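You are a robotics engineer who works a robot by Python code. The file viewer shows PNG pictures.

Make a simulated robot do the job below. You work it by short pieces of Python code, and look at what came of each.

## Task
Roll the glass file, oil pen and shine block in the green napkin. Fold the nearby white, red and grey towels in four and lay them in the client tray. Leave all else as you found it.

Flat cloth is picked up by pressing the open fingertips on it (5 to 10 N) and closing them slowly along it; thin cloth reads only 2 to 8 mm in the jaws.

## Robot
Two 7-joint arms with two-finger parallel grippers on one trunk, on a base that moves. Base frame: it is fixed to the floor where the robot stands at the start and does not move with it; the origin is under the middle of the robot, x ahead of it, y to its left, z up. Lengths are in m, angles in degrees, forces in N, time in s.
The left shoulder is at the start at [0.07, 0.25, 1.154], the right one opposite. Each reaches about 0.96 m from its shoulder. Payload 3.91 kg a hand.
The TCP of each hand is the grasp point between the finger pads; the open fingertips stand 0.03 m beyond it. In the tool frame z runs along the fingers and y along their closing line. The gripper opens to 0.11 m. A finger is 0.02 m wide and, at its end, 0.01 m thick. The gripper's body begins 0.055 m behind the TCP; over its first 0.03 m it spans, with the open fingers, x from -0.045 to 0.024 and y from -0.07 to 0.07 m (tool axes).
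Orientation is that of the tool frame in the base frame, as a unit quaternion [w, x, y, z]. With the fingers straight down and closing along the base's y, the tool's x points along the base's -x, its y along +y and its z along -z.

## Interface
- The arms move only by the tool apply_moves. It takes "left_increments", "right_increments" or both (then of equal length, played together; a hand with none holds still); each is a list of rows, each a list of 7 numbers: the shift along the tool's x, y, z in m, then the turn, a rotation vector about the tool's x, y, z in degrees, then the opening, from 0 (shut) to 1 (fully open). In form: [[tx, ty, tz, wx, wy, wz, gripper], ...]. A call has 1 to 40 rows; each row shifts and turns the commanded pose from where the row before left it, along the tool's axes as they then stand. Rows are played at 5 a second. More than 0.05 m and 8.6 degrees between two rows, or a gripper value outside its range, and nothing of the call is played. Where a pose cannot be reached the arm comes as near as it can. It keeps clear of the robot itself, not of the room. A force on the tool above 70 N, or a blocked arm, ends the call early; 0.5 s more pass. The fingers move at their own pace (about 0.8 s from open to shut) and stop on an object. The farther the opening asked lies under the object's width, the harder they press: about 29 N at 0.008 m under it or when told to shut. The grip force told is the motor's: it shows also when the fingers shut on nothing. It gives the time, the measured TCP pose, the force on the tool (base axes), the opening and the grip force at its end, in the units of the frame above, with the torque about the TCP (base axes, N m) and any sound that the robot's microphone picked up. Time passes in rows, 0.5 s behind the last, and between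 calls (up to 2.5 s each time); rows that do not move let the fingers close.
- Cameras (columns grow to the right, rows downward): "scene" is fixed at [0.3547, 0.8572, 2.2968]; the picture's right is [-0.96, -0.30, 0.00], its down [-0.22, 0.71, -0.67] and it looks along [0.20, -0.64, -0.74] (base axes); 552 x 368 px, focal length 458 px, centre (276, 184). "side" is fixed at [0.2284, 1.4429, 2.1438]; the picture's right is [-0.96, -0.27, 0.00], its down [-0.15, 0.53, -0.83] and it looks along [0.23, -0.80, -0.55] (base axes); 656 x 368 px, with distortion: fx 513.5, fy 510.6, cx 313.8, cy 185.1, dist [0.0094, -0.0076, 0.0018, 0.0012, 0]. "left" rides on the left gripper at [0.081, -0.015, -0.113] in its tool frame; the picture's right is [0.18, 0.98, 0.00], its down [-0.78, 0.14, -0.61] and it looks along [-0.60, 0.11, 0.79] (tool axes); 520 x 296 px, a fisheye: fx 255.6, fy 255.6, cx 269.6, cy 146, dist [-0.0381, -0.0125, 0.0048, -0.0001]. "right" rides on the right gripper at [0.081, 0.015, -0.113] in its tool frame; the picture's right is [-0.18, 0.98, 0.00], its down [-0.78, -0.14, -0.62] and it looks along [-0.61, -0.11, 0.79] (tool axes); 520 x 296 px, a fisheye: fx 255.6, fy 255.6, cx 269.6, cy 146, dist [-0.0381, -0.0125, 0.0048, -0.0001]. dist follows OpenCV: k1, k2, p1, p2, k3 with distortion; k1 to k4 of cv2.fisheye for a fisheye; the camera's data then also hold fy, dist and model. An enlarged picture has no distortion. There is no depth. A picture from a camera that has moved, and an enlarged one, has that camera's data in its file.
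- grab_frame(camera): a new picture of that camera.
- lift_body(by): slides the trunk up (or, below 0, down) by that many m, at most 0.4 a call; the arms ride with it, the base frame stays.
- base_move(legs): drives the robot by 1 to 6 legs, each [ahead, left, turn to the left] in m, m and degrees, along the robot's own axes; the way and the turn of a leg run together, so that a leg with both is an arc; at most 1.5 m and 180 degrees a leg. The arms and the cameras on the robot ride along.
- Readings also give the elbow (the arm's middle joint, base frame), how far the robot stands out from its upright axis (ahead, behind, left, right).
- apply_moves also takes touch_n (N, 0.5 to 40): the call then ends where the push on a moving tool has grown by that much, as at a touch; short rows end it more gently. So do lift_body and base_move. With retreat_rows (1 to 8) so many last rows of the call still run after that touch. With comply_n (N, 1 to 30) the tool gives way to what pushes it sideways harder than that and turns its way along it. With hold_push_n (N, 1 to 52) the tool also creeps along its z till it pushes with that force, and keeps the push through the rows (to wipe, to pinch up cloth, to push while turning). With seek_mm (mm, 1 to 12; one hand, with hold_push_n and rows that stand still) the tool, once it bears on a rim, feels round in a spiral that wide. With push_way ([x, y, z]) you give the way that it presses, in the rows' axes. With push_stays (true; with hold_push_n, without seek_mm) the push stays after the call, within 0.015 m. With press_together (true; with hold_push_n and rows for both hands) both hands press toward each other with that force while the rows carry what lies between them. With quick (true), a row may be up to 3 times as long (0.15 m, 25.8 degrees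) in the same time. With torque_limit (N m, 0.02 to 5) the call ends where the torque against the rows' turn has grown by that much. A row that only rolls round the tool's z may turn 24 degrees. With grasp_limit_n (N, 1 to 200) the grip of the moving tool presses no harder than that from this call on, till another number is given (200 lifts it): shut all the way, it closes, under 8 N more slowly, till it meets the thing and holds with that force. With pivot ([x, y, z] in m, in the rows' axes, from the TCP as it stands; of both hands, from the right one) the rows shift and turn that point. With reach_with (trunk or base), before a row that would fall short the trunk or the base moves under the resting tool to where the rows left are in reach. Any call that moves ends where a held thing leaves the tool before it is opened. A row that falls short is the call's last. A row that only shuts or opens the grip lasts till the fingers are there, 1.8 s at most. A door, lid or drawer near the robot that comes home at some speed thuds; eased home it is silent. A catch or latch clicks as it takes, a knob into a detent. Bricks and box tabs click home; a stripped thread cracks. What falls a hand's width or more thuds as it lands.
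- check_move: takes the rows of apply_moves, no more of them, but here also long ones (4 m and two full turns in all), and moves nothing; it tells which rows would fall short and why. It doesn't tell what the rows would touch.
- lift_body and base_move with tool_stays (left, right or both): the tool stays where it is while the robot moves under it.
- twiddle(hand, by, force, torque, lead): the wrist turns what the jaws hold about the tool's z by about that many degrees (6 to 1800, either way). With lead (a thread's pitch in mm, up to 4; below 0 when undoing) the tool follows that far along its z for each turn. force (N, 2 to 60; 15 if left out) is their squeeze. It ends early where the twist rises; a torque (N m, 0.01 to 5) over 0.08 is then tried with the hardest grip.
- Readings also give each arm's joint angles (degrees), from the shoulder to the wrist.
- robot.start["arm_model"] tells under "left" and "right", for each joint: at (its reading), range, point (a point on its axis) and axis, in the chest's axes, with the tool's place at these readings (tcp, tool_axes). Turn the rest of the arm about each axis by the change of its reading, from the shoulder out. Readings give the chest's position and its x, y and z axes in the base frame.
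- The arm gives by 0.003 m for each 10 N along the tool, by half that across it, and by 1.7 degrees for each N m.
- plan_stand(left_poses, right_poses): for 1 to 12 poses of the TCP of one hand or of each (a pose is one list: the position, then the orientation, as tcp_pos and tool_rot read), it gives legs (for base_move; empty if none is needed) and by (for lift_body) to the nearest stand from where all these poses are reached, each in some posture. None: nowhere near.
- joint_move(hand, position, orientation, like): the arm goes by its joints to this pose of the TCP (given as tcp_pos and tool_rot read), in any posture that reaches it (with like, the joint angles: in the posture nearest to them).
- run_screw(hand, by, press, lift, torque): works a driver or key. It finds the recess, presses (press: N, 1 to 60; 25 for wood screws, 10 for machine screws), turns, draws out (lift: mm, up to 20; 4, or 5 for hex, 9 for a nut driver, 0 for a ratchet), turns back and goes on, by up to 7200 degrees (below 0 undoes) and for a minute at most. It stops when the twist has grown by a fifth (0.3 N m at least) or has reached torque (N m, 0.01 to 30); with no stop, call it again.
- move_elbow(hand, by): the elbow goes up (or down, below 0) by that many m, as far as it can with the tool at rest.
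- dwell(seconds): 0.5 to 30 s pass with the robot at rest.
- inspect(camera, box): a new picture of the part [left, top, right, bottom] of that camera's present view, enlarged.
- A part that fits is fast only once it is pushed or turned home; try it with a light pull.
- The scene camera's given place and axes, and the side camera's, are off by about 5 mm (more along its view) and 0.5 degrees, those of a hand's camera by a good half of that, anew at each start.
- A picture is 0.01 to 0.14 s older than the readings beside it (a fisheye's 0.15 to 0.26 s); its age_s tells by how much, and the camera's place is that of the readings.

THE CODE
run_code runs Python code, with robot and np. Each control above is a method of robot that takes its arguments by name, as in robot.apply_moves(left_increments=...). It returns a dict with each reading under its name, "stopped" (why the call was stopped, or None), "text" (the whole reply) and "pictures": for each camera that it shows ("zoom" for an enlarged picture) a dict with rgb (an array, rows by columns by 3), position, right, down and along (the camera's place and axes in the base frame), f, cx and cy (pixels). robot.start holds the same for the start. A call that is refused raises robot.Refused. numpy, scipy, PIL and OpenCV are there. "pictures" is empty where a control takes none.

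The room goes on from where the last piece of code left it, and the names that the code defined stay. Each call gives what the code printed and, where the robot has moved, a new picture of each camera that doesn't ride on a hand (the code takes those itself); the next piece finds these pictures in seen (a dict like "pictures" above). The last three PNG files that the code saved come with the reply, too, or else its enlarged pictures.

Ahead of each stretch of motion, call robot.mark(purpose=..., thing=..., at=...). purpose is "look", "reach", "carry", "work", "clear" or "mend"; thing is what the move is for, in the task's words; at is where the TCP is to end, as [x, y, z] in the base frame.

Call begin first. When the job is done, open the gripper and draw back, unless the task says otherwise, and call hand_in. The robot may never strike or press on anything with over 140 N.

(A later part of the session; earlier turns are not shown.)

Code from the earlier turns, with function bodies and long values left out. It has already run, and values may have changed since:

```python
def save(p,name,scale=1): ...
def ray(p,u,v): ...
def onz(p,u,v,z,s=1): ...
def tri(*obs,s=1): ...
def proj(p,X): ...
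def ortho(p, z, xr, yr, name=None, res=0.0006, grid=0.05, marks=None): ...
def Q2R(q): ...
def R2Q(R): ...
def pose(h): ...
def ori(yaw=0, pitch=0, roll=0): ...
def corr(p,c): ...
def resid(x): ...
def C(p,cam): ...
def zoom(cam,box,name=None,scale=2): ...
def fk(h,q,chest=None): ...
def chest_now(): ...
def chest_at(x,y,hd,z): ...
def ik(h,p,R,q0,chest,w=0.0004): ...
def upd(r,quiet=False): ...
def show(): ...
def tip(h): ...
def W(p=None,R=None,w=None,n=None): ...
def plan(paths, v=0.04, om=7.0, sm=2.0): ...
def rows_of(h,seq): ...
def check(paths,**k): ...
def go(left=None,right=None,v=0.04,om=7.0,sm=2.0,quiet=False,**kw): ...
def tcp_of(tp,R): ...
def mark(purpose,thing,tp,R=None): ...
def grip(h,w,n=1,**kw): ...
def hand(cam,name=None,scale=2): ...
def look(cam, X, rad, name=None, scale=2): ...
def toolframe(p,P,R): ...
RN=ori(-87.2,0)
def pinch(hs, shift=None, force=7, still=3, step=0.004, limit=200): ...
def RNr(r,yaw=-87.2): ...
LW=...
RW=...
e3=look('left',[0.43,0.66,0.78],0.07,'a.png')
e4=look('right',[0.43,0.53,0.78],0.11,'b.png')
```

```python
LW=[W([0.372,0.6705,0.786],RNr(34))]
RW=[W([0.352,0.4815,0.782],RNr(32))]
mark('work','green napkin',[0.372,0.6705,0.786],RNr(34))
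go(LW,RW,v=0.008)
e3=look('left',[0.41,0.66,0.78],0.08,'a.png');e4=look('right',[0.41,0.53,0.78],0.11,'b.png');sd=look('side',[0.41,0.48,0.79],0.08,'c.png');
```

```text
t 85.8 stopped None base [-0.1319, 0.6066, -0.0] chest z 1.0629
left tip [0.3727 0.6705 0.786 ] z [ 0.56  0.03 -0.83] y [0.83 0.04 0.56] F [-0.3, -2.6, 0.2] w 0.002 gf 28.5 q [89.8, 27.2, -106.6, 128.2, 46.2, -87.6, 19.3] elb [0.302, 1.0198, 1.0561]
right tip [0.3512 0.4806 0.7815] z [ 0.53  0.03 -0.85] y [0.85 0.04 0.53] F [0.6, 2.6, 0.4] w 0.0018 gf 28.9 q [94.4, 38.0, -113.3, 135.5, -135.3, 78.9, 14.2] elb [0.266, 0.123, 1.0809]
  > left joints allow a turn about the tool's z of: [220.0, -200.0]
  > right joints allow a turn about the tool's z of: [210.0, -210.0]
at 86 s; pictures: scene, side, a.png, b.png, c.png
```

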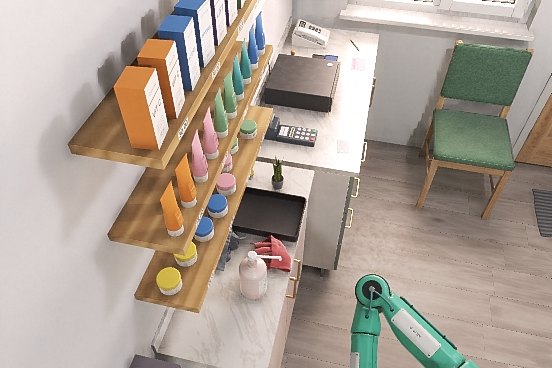

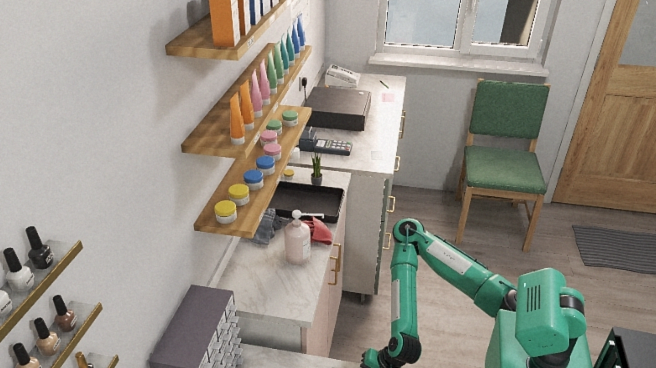

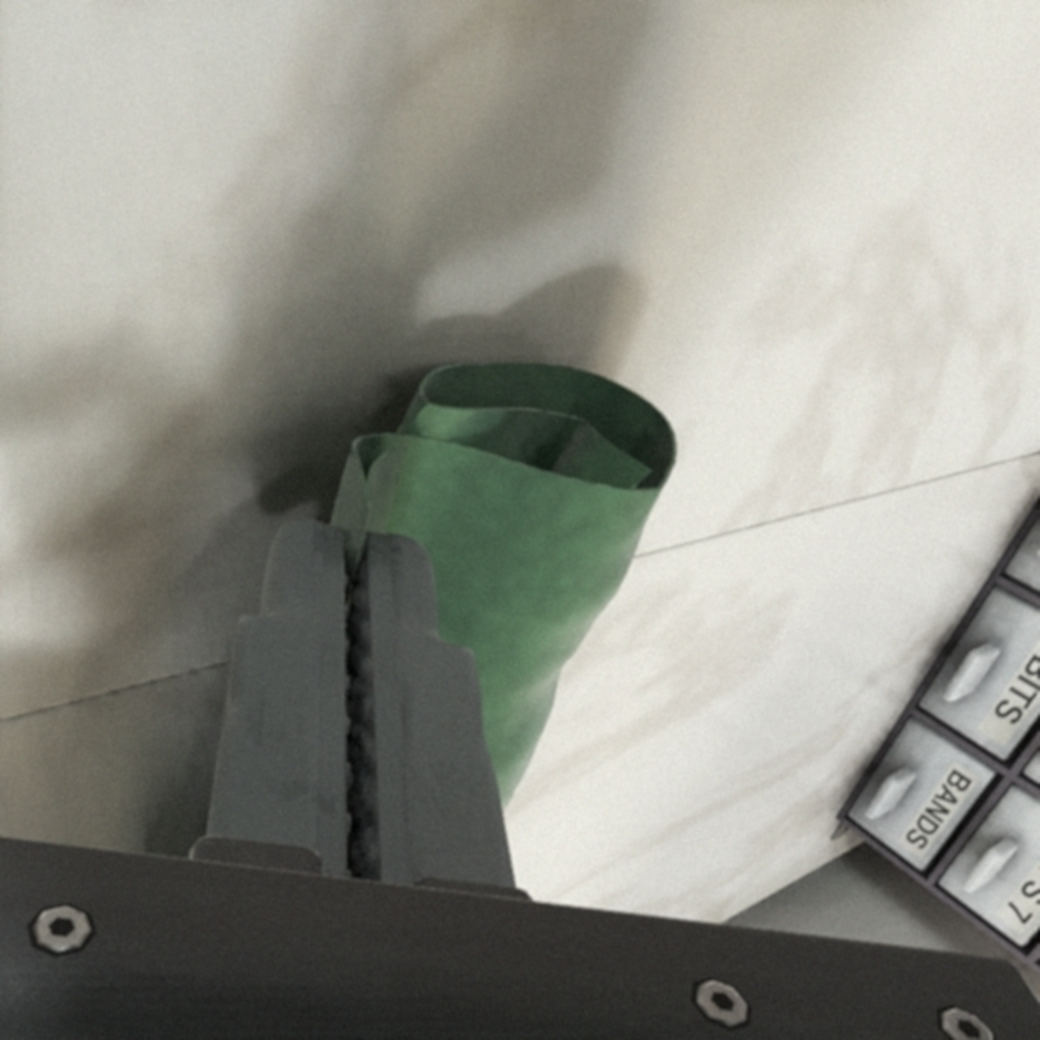

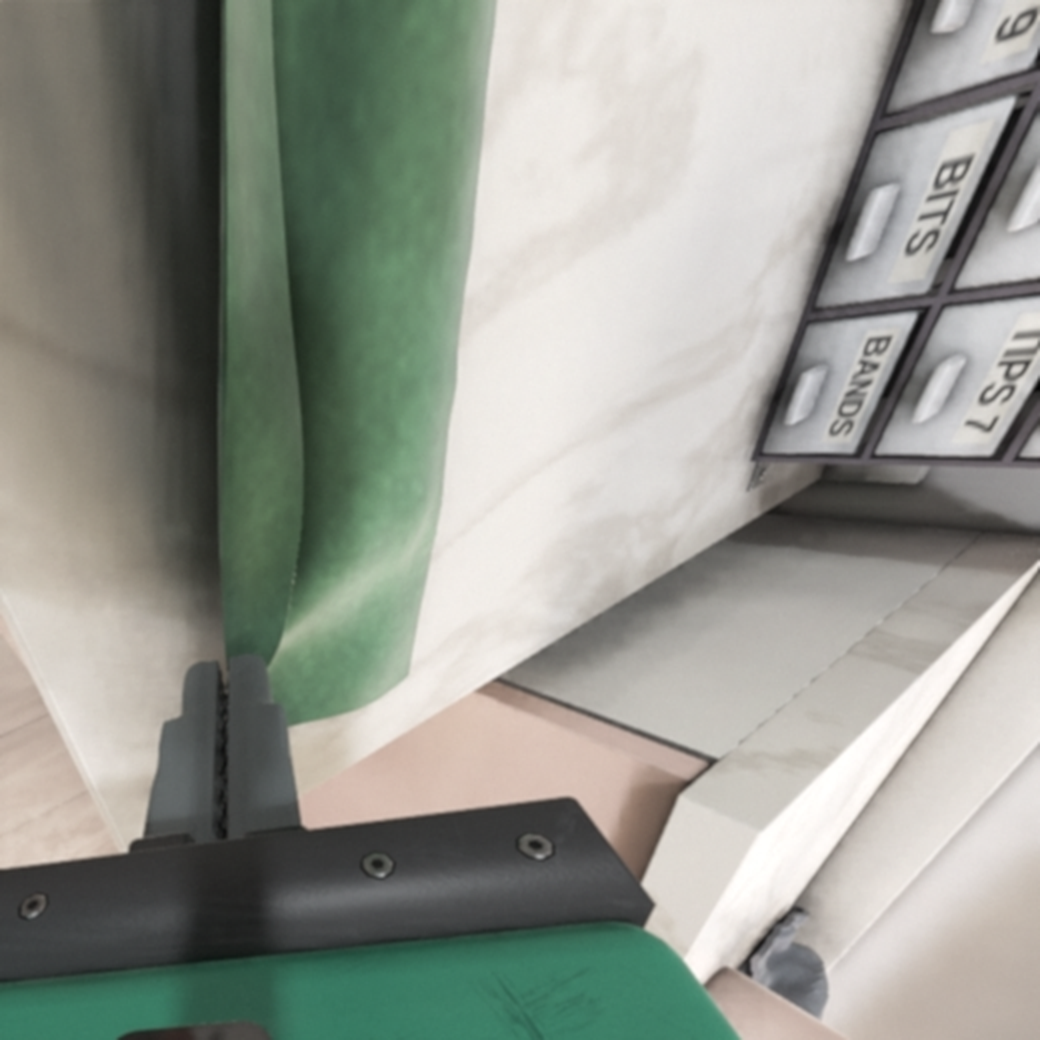

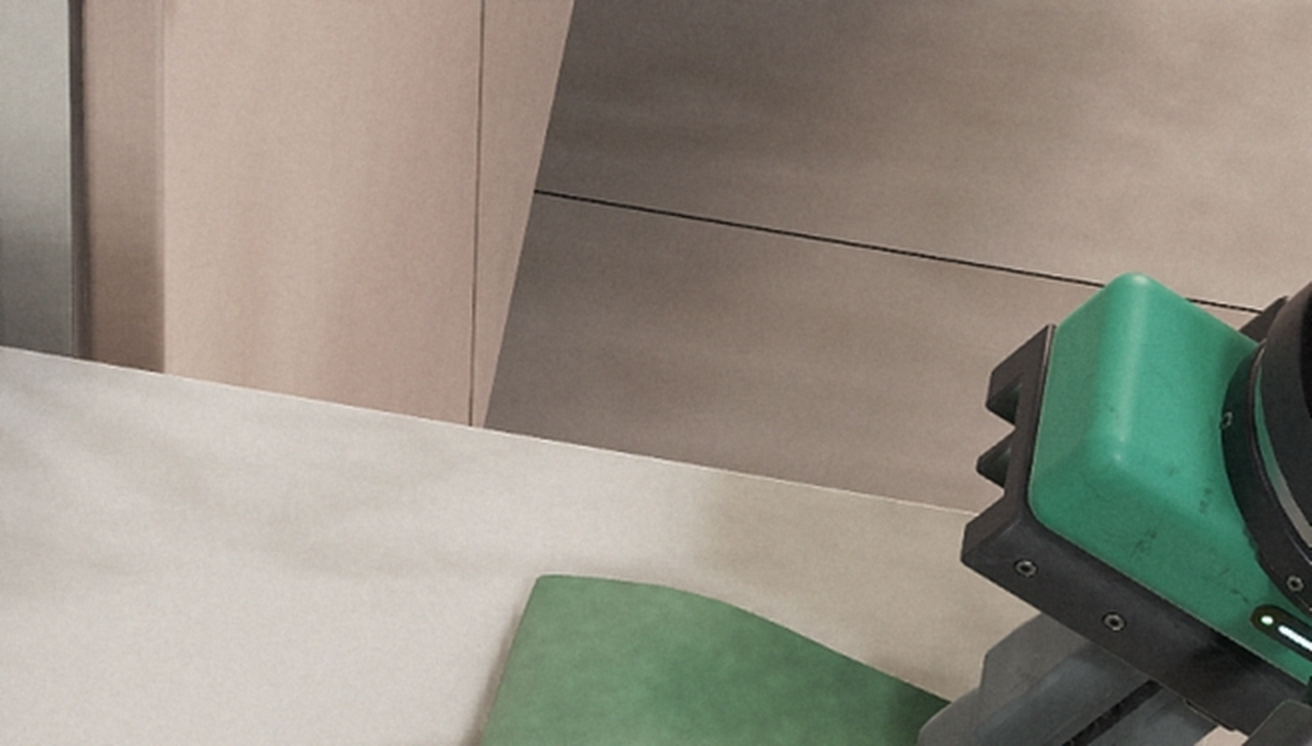

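```python
print('L near',onz(e3,422,385,0.772,s=2),'L far',[onz(e3,675,450,z,s=2) for z in (0.775,0.785)],'far mid',[onz(e3,u,v,0.785,s=2) for u,v in [(610,600),(560,675),(505,805)]])
print('far',[onz(e4,u,v,0.781,s=2) for u,v in [(495,0),(465,290),(438,520),(408,677)]])
print('right end far corner',tri((e4,408,677),(sd,538,579),s=2))
zoom('left',[200,30,360,190],'a.png');
```

```text
L near [0.3927 0.6948 0.772 ] L far [array([0.4651, 0.6811, 0.775 ]), array([0.4496, 0.6865, 0.785 ])] far mid [array([0.4495, 0.6525, 0.785 ]), array([0.443 , 0.6342, 0.785 ]), array([0.4428, 0.5955, 0.785 ])]
far [array([0.4414, 0.6144, 0.781 ]), array([0.4402, 0.5659, 0.781 ]), array([0.4373, 0.5071, 0.781 ]), array([0.4277, 0.451 , 0.781 ])]
right end far corner (array([0.4447, 0.44  , 0.765 ]), [0.0018, 0.0018])
at 86 s; pictures: a.png
```

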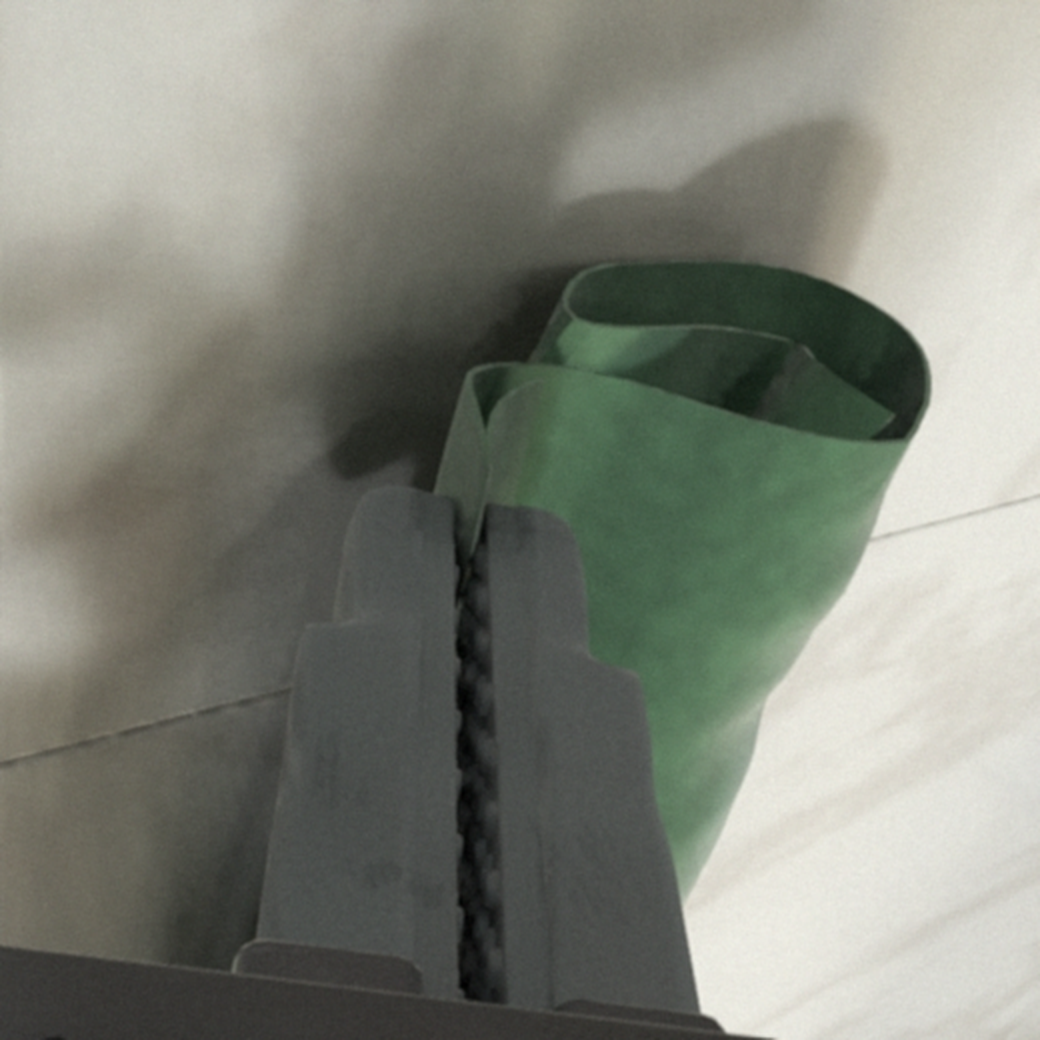

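```python
LW=[W([0.367,0.669,0.778],RNr(32),0.0,n=2),W([0.362,0.669,0.779],RNr(30),0.016,n=3),W([0.328,0.668,0.777],RNr(20),0.018,n=4),W([0.325,0.72,0.84],RNr(8),0.03,n=4)]
RW=[W([0.350,0.482,0.774],RNr(30),0.0,n=2),W([0.346,0.482,0.775],RNr(28),0.016,n=3),W([0.32,0.481,0.773],RNr(20),0.018,n=4),W([0.345,0.50,0.83],RNr(8),0.05,n=4)]
check({'left':LW,'right':RW},v=0.025,sm=1.5)
mark('clear','green napkin',[0.325,0.72,0.84],RNr(8))
go(LW,RW,v=0.025,sm=1.5)
e3=look('left',[0.40,0.64,0.78],0.10,'a.png');e4=look('right',[0.40,0.56,0.78],0.14,'b.png');sd=look('side',[0.40,0.48,0.79],0.08,'c.png');
```

```text
15 rows: every row is in reach
t 89.4 stopped None base [-0.1319, 0.6066, -0.0] chest z 1.0624
left tip [0.3255 0.7205 0.8404] z [ 0.14  0.01 -0.99] y [0.99 0.05 0.14] F [0.0, 0.0, 0.1] w 0.0291 gf 0.0 q [94.7, 38.4, -95.5, 127.4, 83.3, -86.1, 2.3] elb [0.2631, 1.0871, 1.087]
right tip [0.3456 0.5004 0.8305] z [ 0.14  0.   -0.99] y [0.99 0.05 0.14] F [0.0, -0.2, 0.1] w 0.0503 gf 0.1 q [100.8, 35.4, -103.9, 123.6, -95.1, 78.4, -4.4] elb [0.2722, 0.1379, 1.121]
  > left joints allow a turn about the tool's z of: [170.0, -170.0]
  > right joints allow a turn about the tool's z of: [180.0, -160.0]
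at 89 s; pictures: scene, side, a.png, b.png, c.png
```

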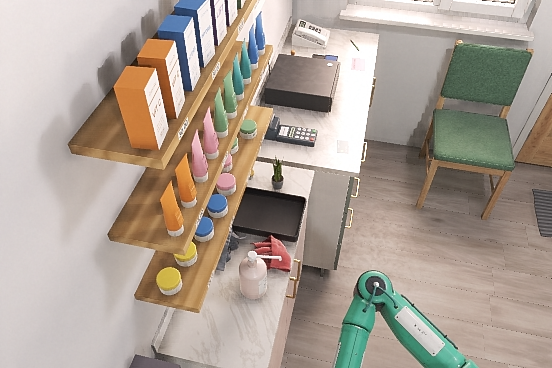

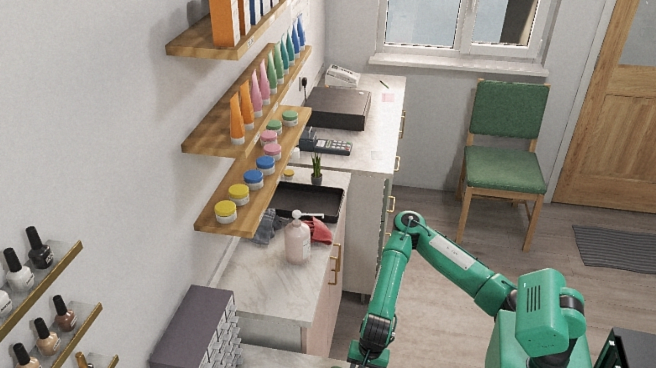

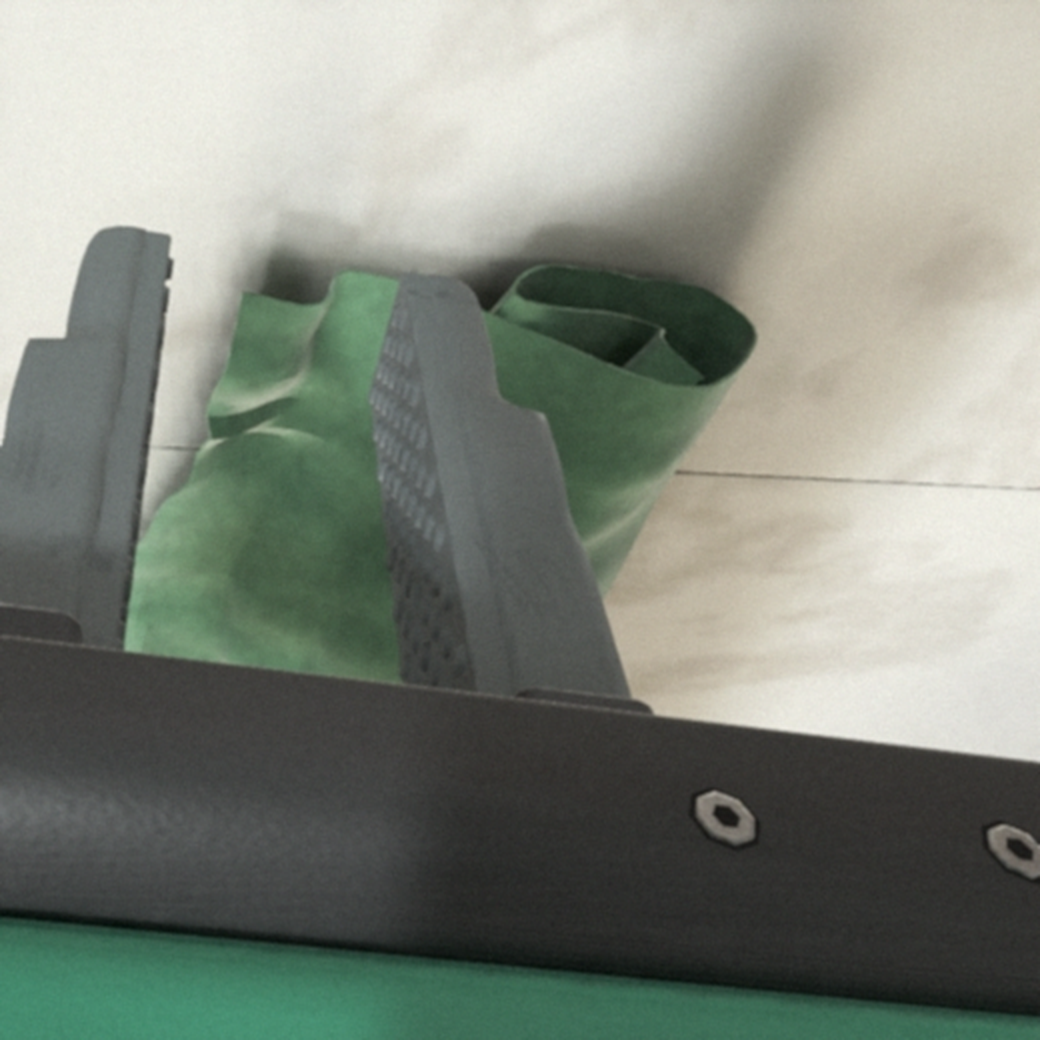

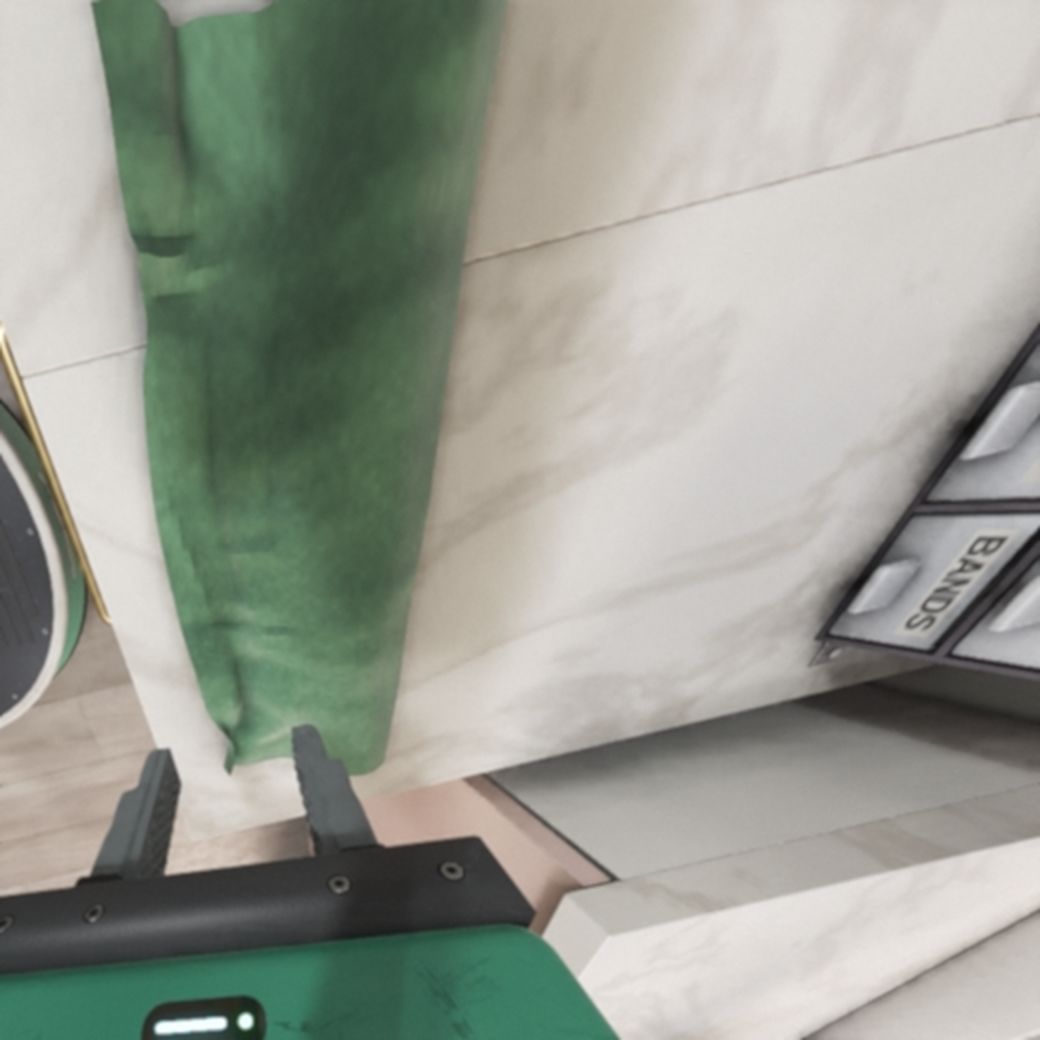

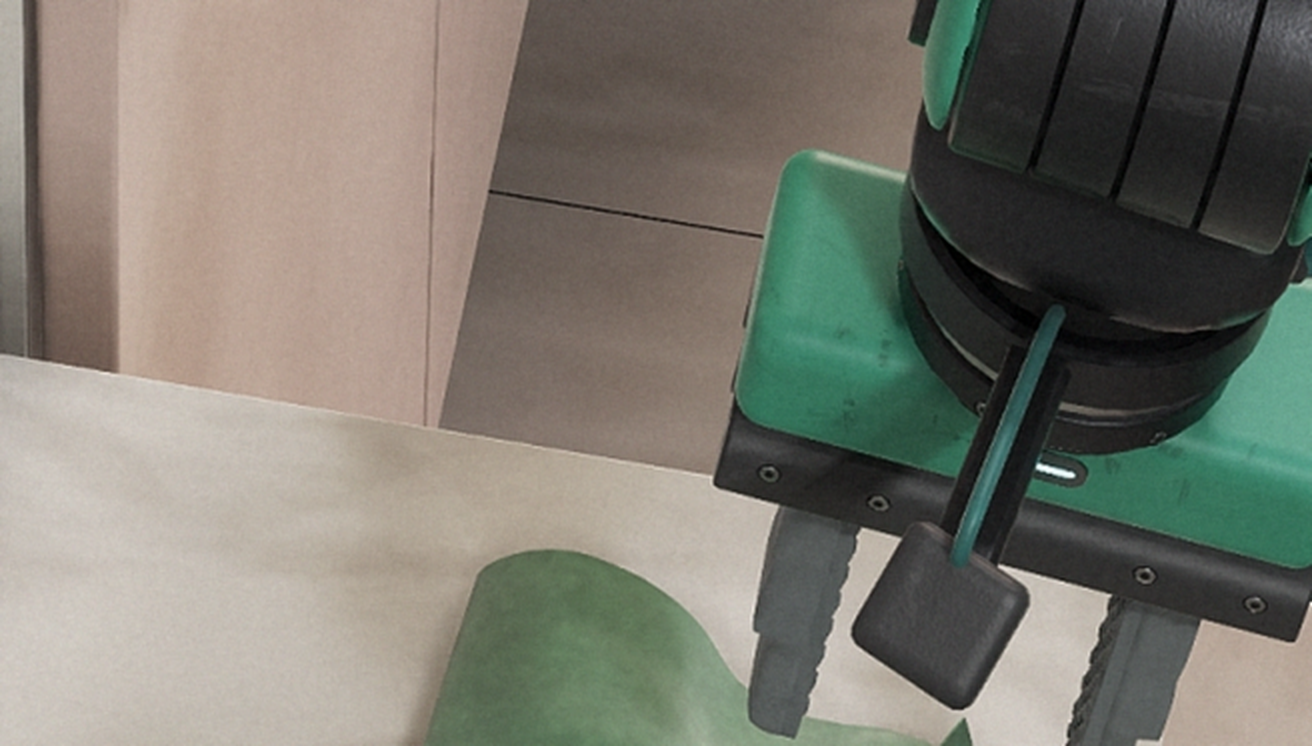

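```python
print('far',[onz(e4,u,v,0.776,s=2) for u,v in [(507,0),(465,264),(425,520),(385,760)]])
print('tail',[onz(e4,u,v,0.763,s=2) for u,v in [(93,5),(146,345),(165,560),(228,750)]])
print('L near',onz(e3,516,290,0.772,s=2),'L far',onz(e3,755,335,0.777,s=2))
print('side', [onz(sd,u,v,z,s=2) for u,v,z in [(477,575,0.772),(560,548,0.787),(735,680,0.765)]])
```

```text
far [array([0.449 , 0.6793, 0.776 ]), array([0.4482, 0.6371, 0.776 ]), array([0.4472, 0.5686, 0.776 ]), array([0.4436, 0.4447, 0.776 ])]
tail [array([0.3407, 0.6918, 0.763 ]), array([0.3387, 0.6332, 0.763 ]), array([0.33 , 0.569, 0.763]), array([0.345 , 0.4653, 0.763 ])]
L near [0.3937 0.6925 0.772 ] L far [0.4476 0.6929 0.777 ]
side [array([0.4469, 0.4473, 0.772 ]), array([0.4296, 0.4472, 0.787 ]), array([0.3908, 0.4523, 0.765 ])]
at 89 s; pictures: none, as the robot has not moved
```

```python
RG=ori(-90.5,0)
mark('reach','green napkin roll',[0.417,0.575,0.767],RG)
go([W([0.335,0.76,0.86],RN,0.036),W([0.34,0.77,0.865])],[W([0.41,0.565,0.812],RG,0.086),W([0.417,0.575,0.797])],v=0.025,quiet=True)
go(right=[W([0.417,0.575,0.7665])],v=0.008,touch_n=3)
e4=look('right',[0.417,0.59,0.78],0.09,'a.png')
mark('work','green napkin roll',[0.417,0.575,0.767],RG)
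grip('right',0.0,grasp_limit_n=9)
e5=look('right',[0.417,0.59,0.78],0.09,'b.png');e3=look('left',[0.41,0.66,0.78],0.07,'c.png')
```

```text
t 93.8 stopped None base [-0.1319, 0.6066, -0.0] chest z 1.0624
left tip [0.34   0.7699 0.8649] z [ 0. -0. -1.] y [1.   0.05 0.  ] F [0.4, 0.2, 0.1] w 0.0351 gf 0.1 q [95.8, 45.4, -92.7, 122.4, 94.0, -88.9, -10.6] elb [0.2307, 1.125, 1.0921]
right tip [0.416  0.5749 0.7663] z [ 0.  0. -1.] y [ 1.   -0.01  0.  ] F [0.1, -0.2, -0.1] w 0.0863 gf 0.1 q [92.8, 21.4, -104.5, 99.9, -90.0, 76.1, -11.2] elb [0.318, 0.2259, 1.076]
  > right joints allow a turn about the tool's z of: [180.0, -160.0]
t 98.7 stopped None base [-0.1319, 0.6066, -0.0] chest z 1.0623
left tip [0.3399 0.7699 0.8648] z [ 0. -0. -1.] y [1.   0.05 0.  ] F [0.3, -0.1, -0.1] w 0.0351 gf 0.1 q [95.8, 45.4, -92.7, 122.4, 94.0, -88.9, -10.7] elb [0.2307, 1.125, 1.0921]
right tip [0.4163 0.5749 0.7663] z [-0.   -0.01 -1.  ] y [ 1.   -0.02  0.  ] F [-0.4, 0.4, 1.3] w 0.0268 gf 0.6 q [92.8, 21.2, -104.5, 99.6, -89.9, 76.5, -10.9] elb [0.319, 0.2282, 1.0759]
  > right joints allow a turn about the tool's z of: [180.0, -160.0]
at 100 s; pictures: scene, side, a.png, b.png, c.png
```

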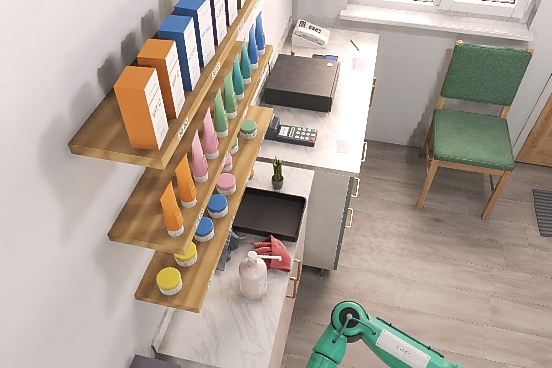

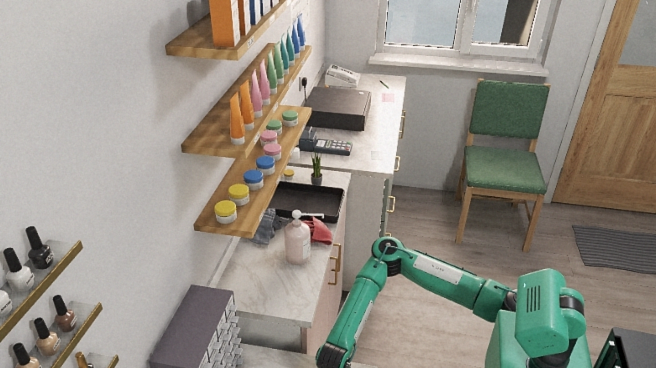

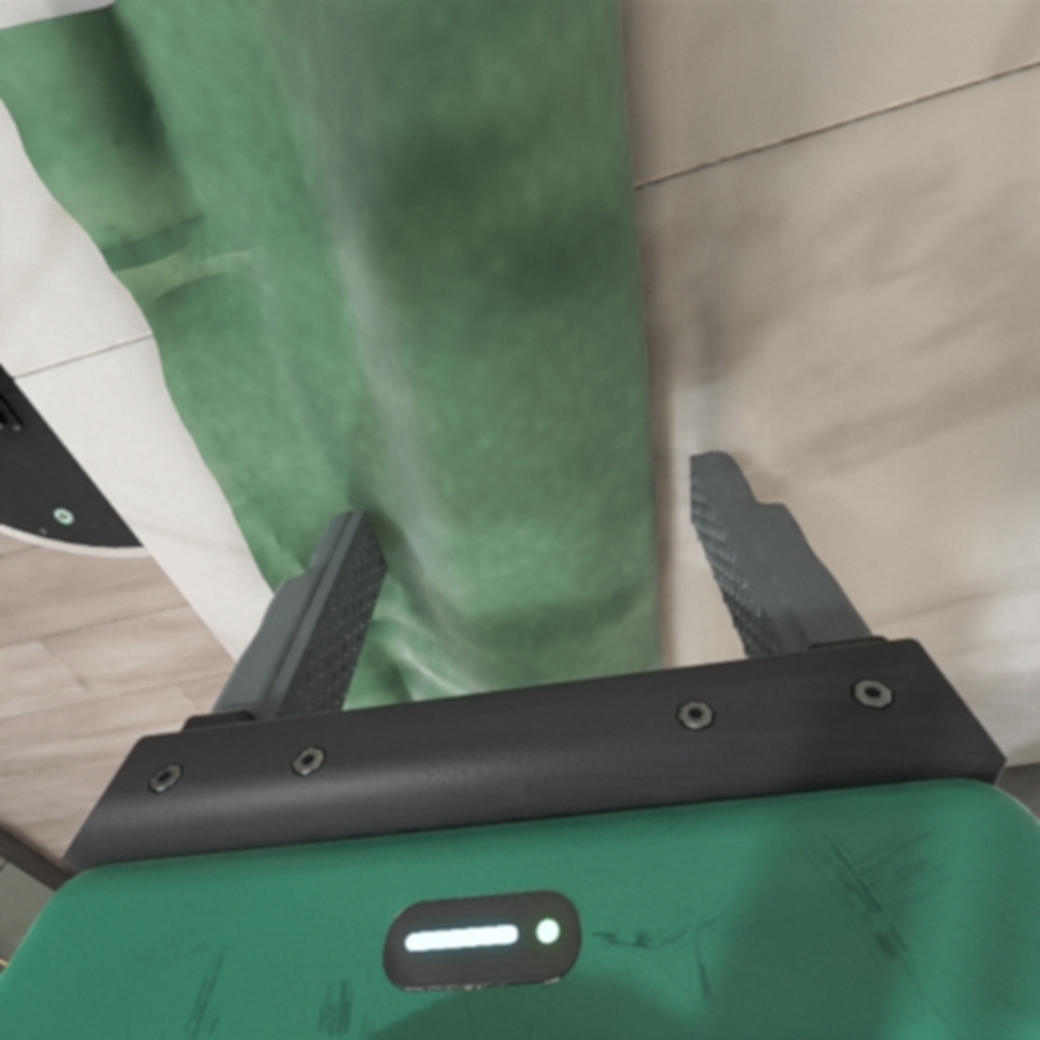

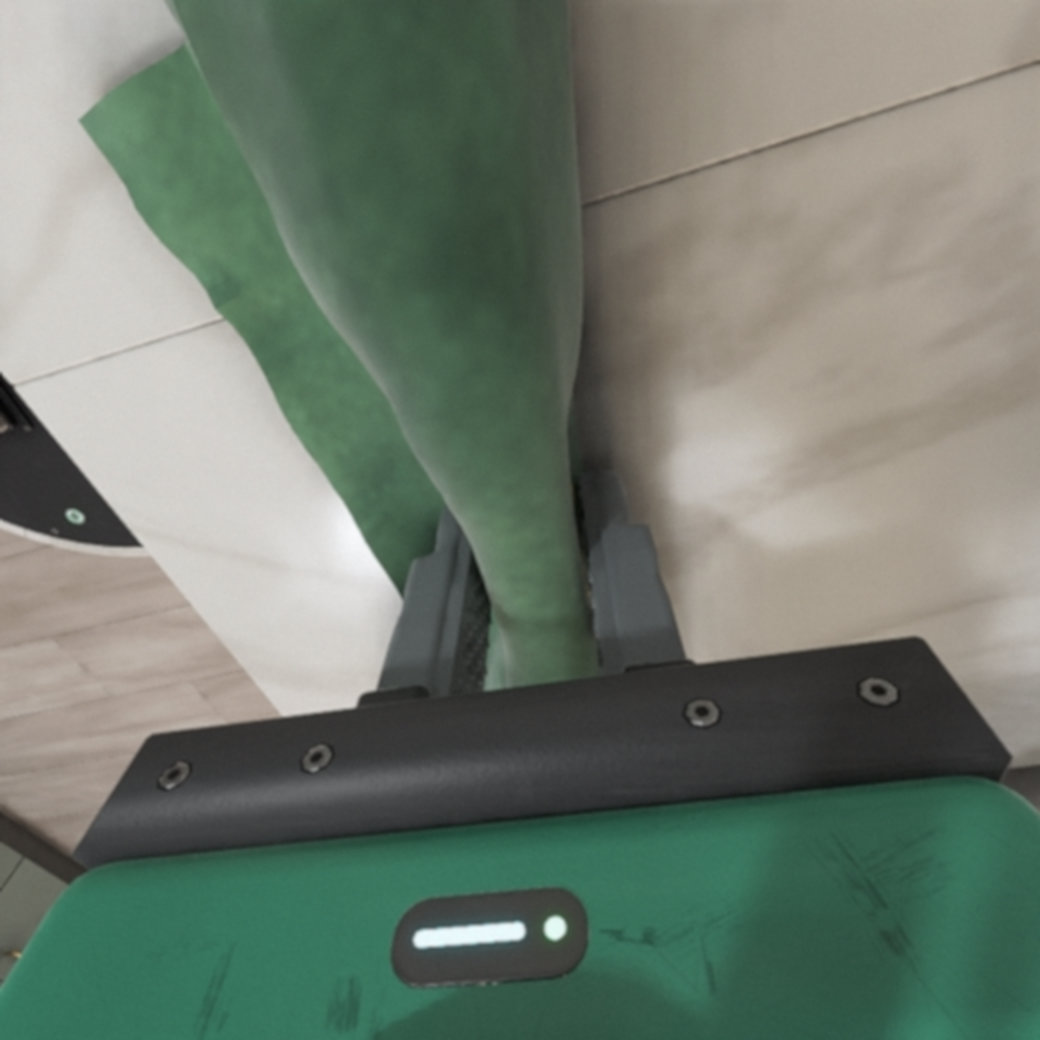

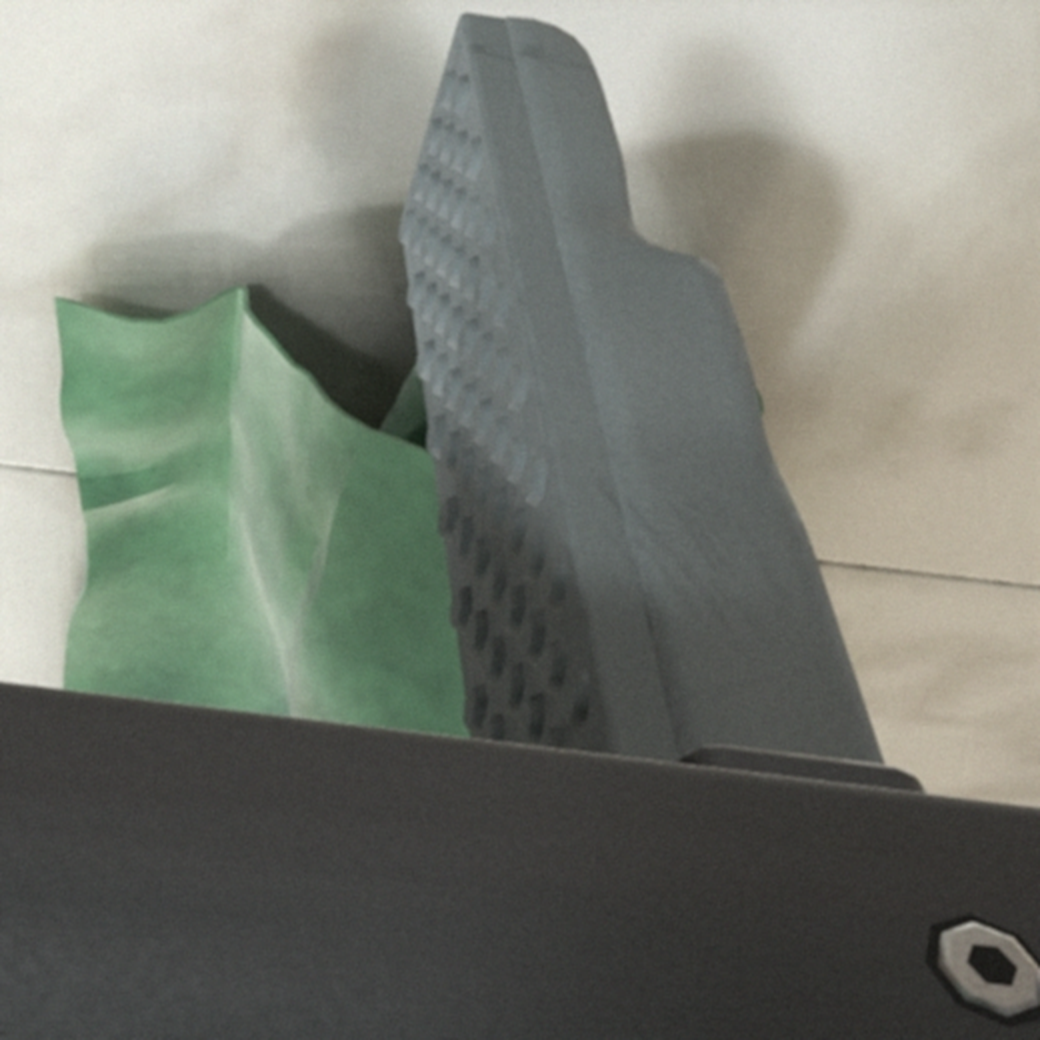

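```python
upd(robot.dwell(seconds=0.5))
e5=look('right',[0.417,0.60,0.78],0.11,'a.png');sd=look('side',[0.41,0.48,0.79],0.08,'b.png');
```

```text
t 100.4 stopped None base [-0.1319, 0.6066, -0.0] chest z 1.0624
left tip [0.3399 0.7699 0.865 ] z [ 0. -0. -1.] y [1.   0.05 0.  ] F [0.5, -0.4, 0.1] w 0.0351 gf 0.0 q [95.8, 45.4, -92.7, 122.4, 94.0, -88.9, -10.6] elb [0.2307, 1.125, 1.0921]
right tip [0.4163 0.5749 0.7665] z [ 0.   -0.01 -1.  ] y [ 1.   -0.01  0.  ] F [0.3, -0.3, 0.4] w 0.0215 gf 7.6 q [92.9, 21.3, -104.5, 99.8, -90.1, 76.4, -11.0] elb [0.3192, 0.2269, 1.077]
at 101 s; pictures: scene, side, a.png, b.png
```

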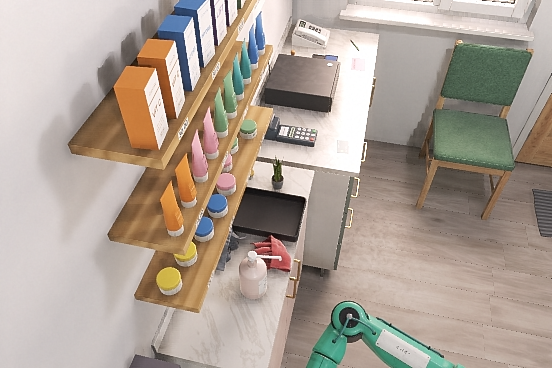

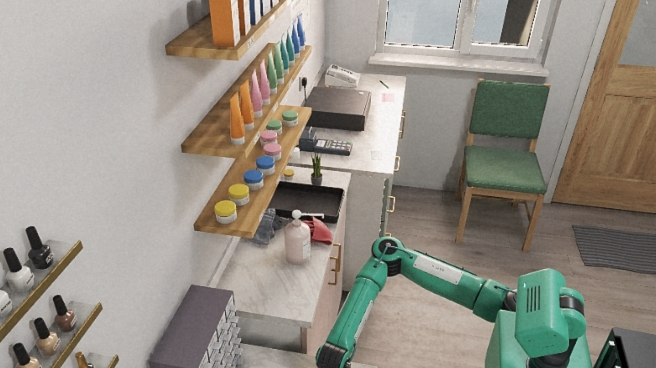

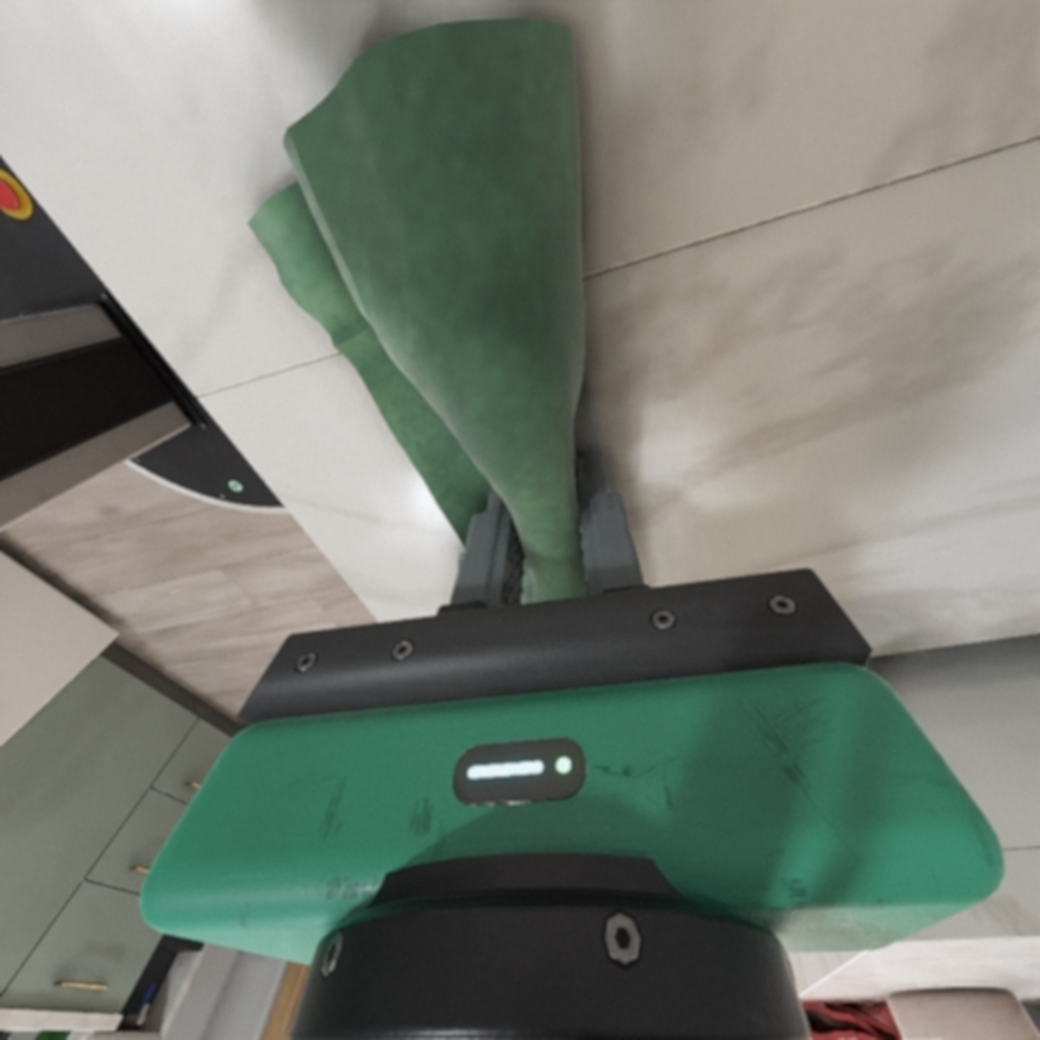

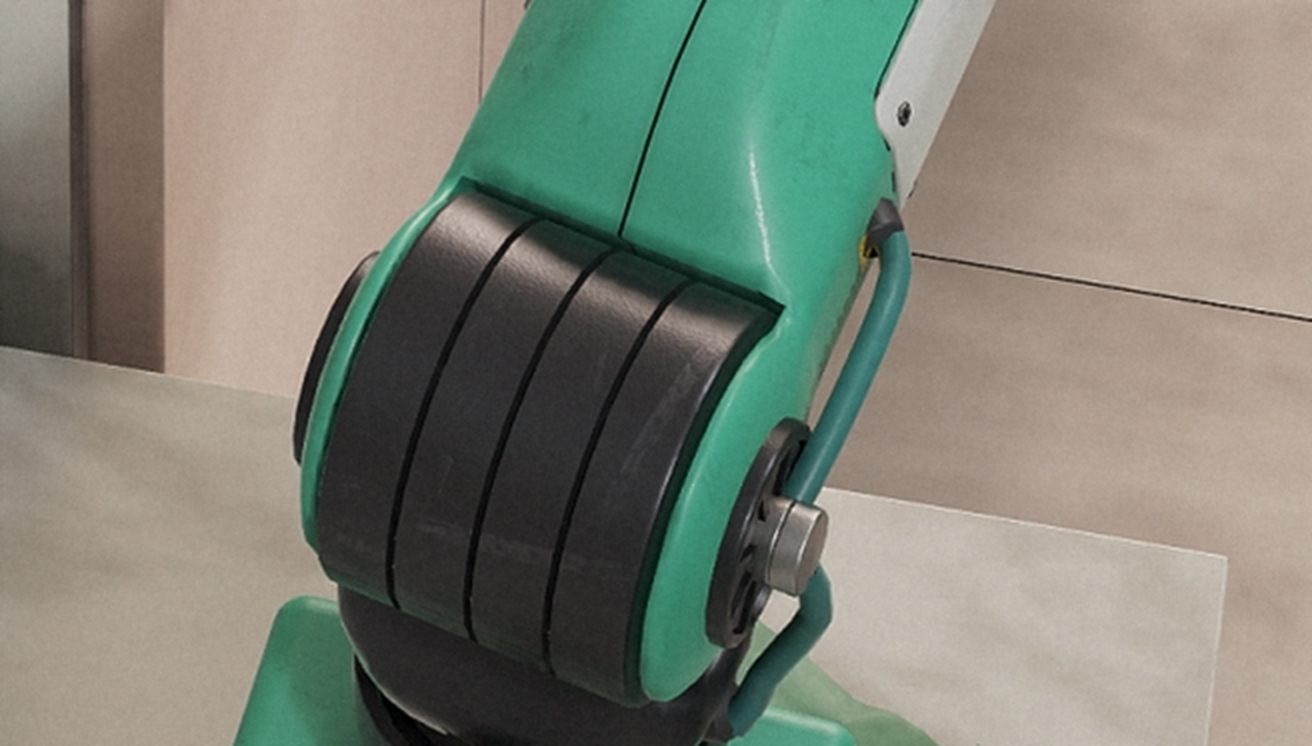

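```python
def RGr(r): return ori(-88,0,r)
RW=[W([0.425,0.575,0.80],ori(-90,0,4),n=3),W([0.48,0.578,0.825],RGr(14)),W([0.60,0.583,0.83],RGr(25)),W([0.635,0.585,0.825],RGr(27))]
check({'right':RW},v=0.025)
mark('carry','green napkin roll',[0.635,0.585,0.825],RGr(27))
go(right=RW,v=0.025)
e5=look('right',[0.63,0.60,0.81],0.11,'a.png');sd=look('side',[0.61,0.50,0.81],0.1,'b.png');e3=look('left',[0.62,0.66,0.81],0.1,'c.png')
```

```text
14 rows: every row is in reach
t 104.1 stopped None base [-0.1319, 0.6066, -0.0] chest z 1.0615
left tip [0.3399 0.7694 0.8646] z [ 0. -0. -1.] y [1.   0.05 0.  ] F [0.3, 0.0, 0.0] w 0.0351 gf 0.1 q [97.0, 45.3, -93.8, 122.5, 94.4, -88.2, -10.6] elb [0.2311, 1.1249, 1.0961]
right tip [0.6358 0.584  0.8247] z [ 0.45  0.02 -0.89] y [0.89 0.03 0.45] F [0.1, 0.0, -0.3] w 0.0204 gf 7.8 q [95.8, 14.0, -105.1, 75.1, -105.9, 64.9, -24.1] elb [0.33, 0.2761, 1.096]
  > right joints allow a turn about the tool's z of: [230.0, -150.0]
at 104 s; pictures: scene, side, a.png, b.png, c.png
```

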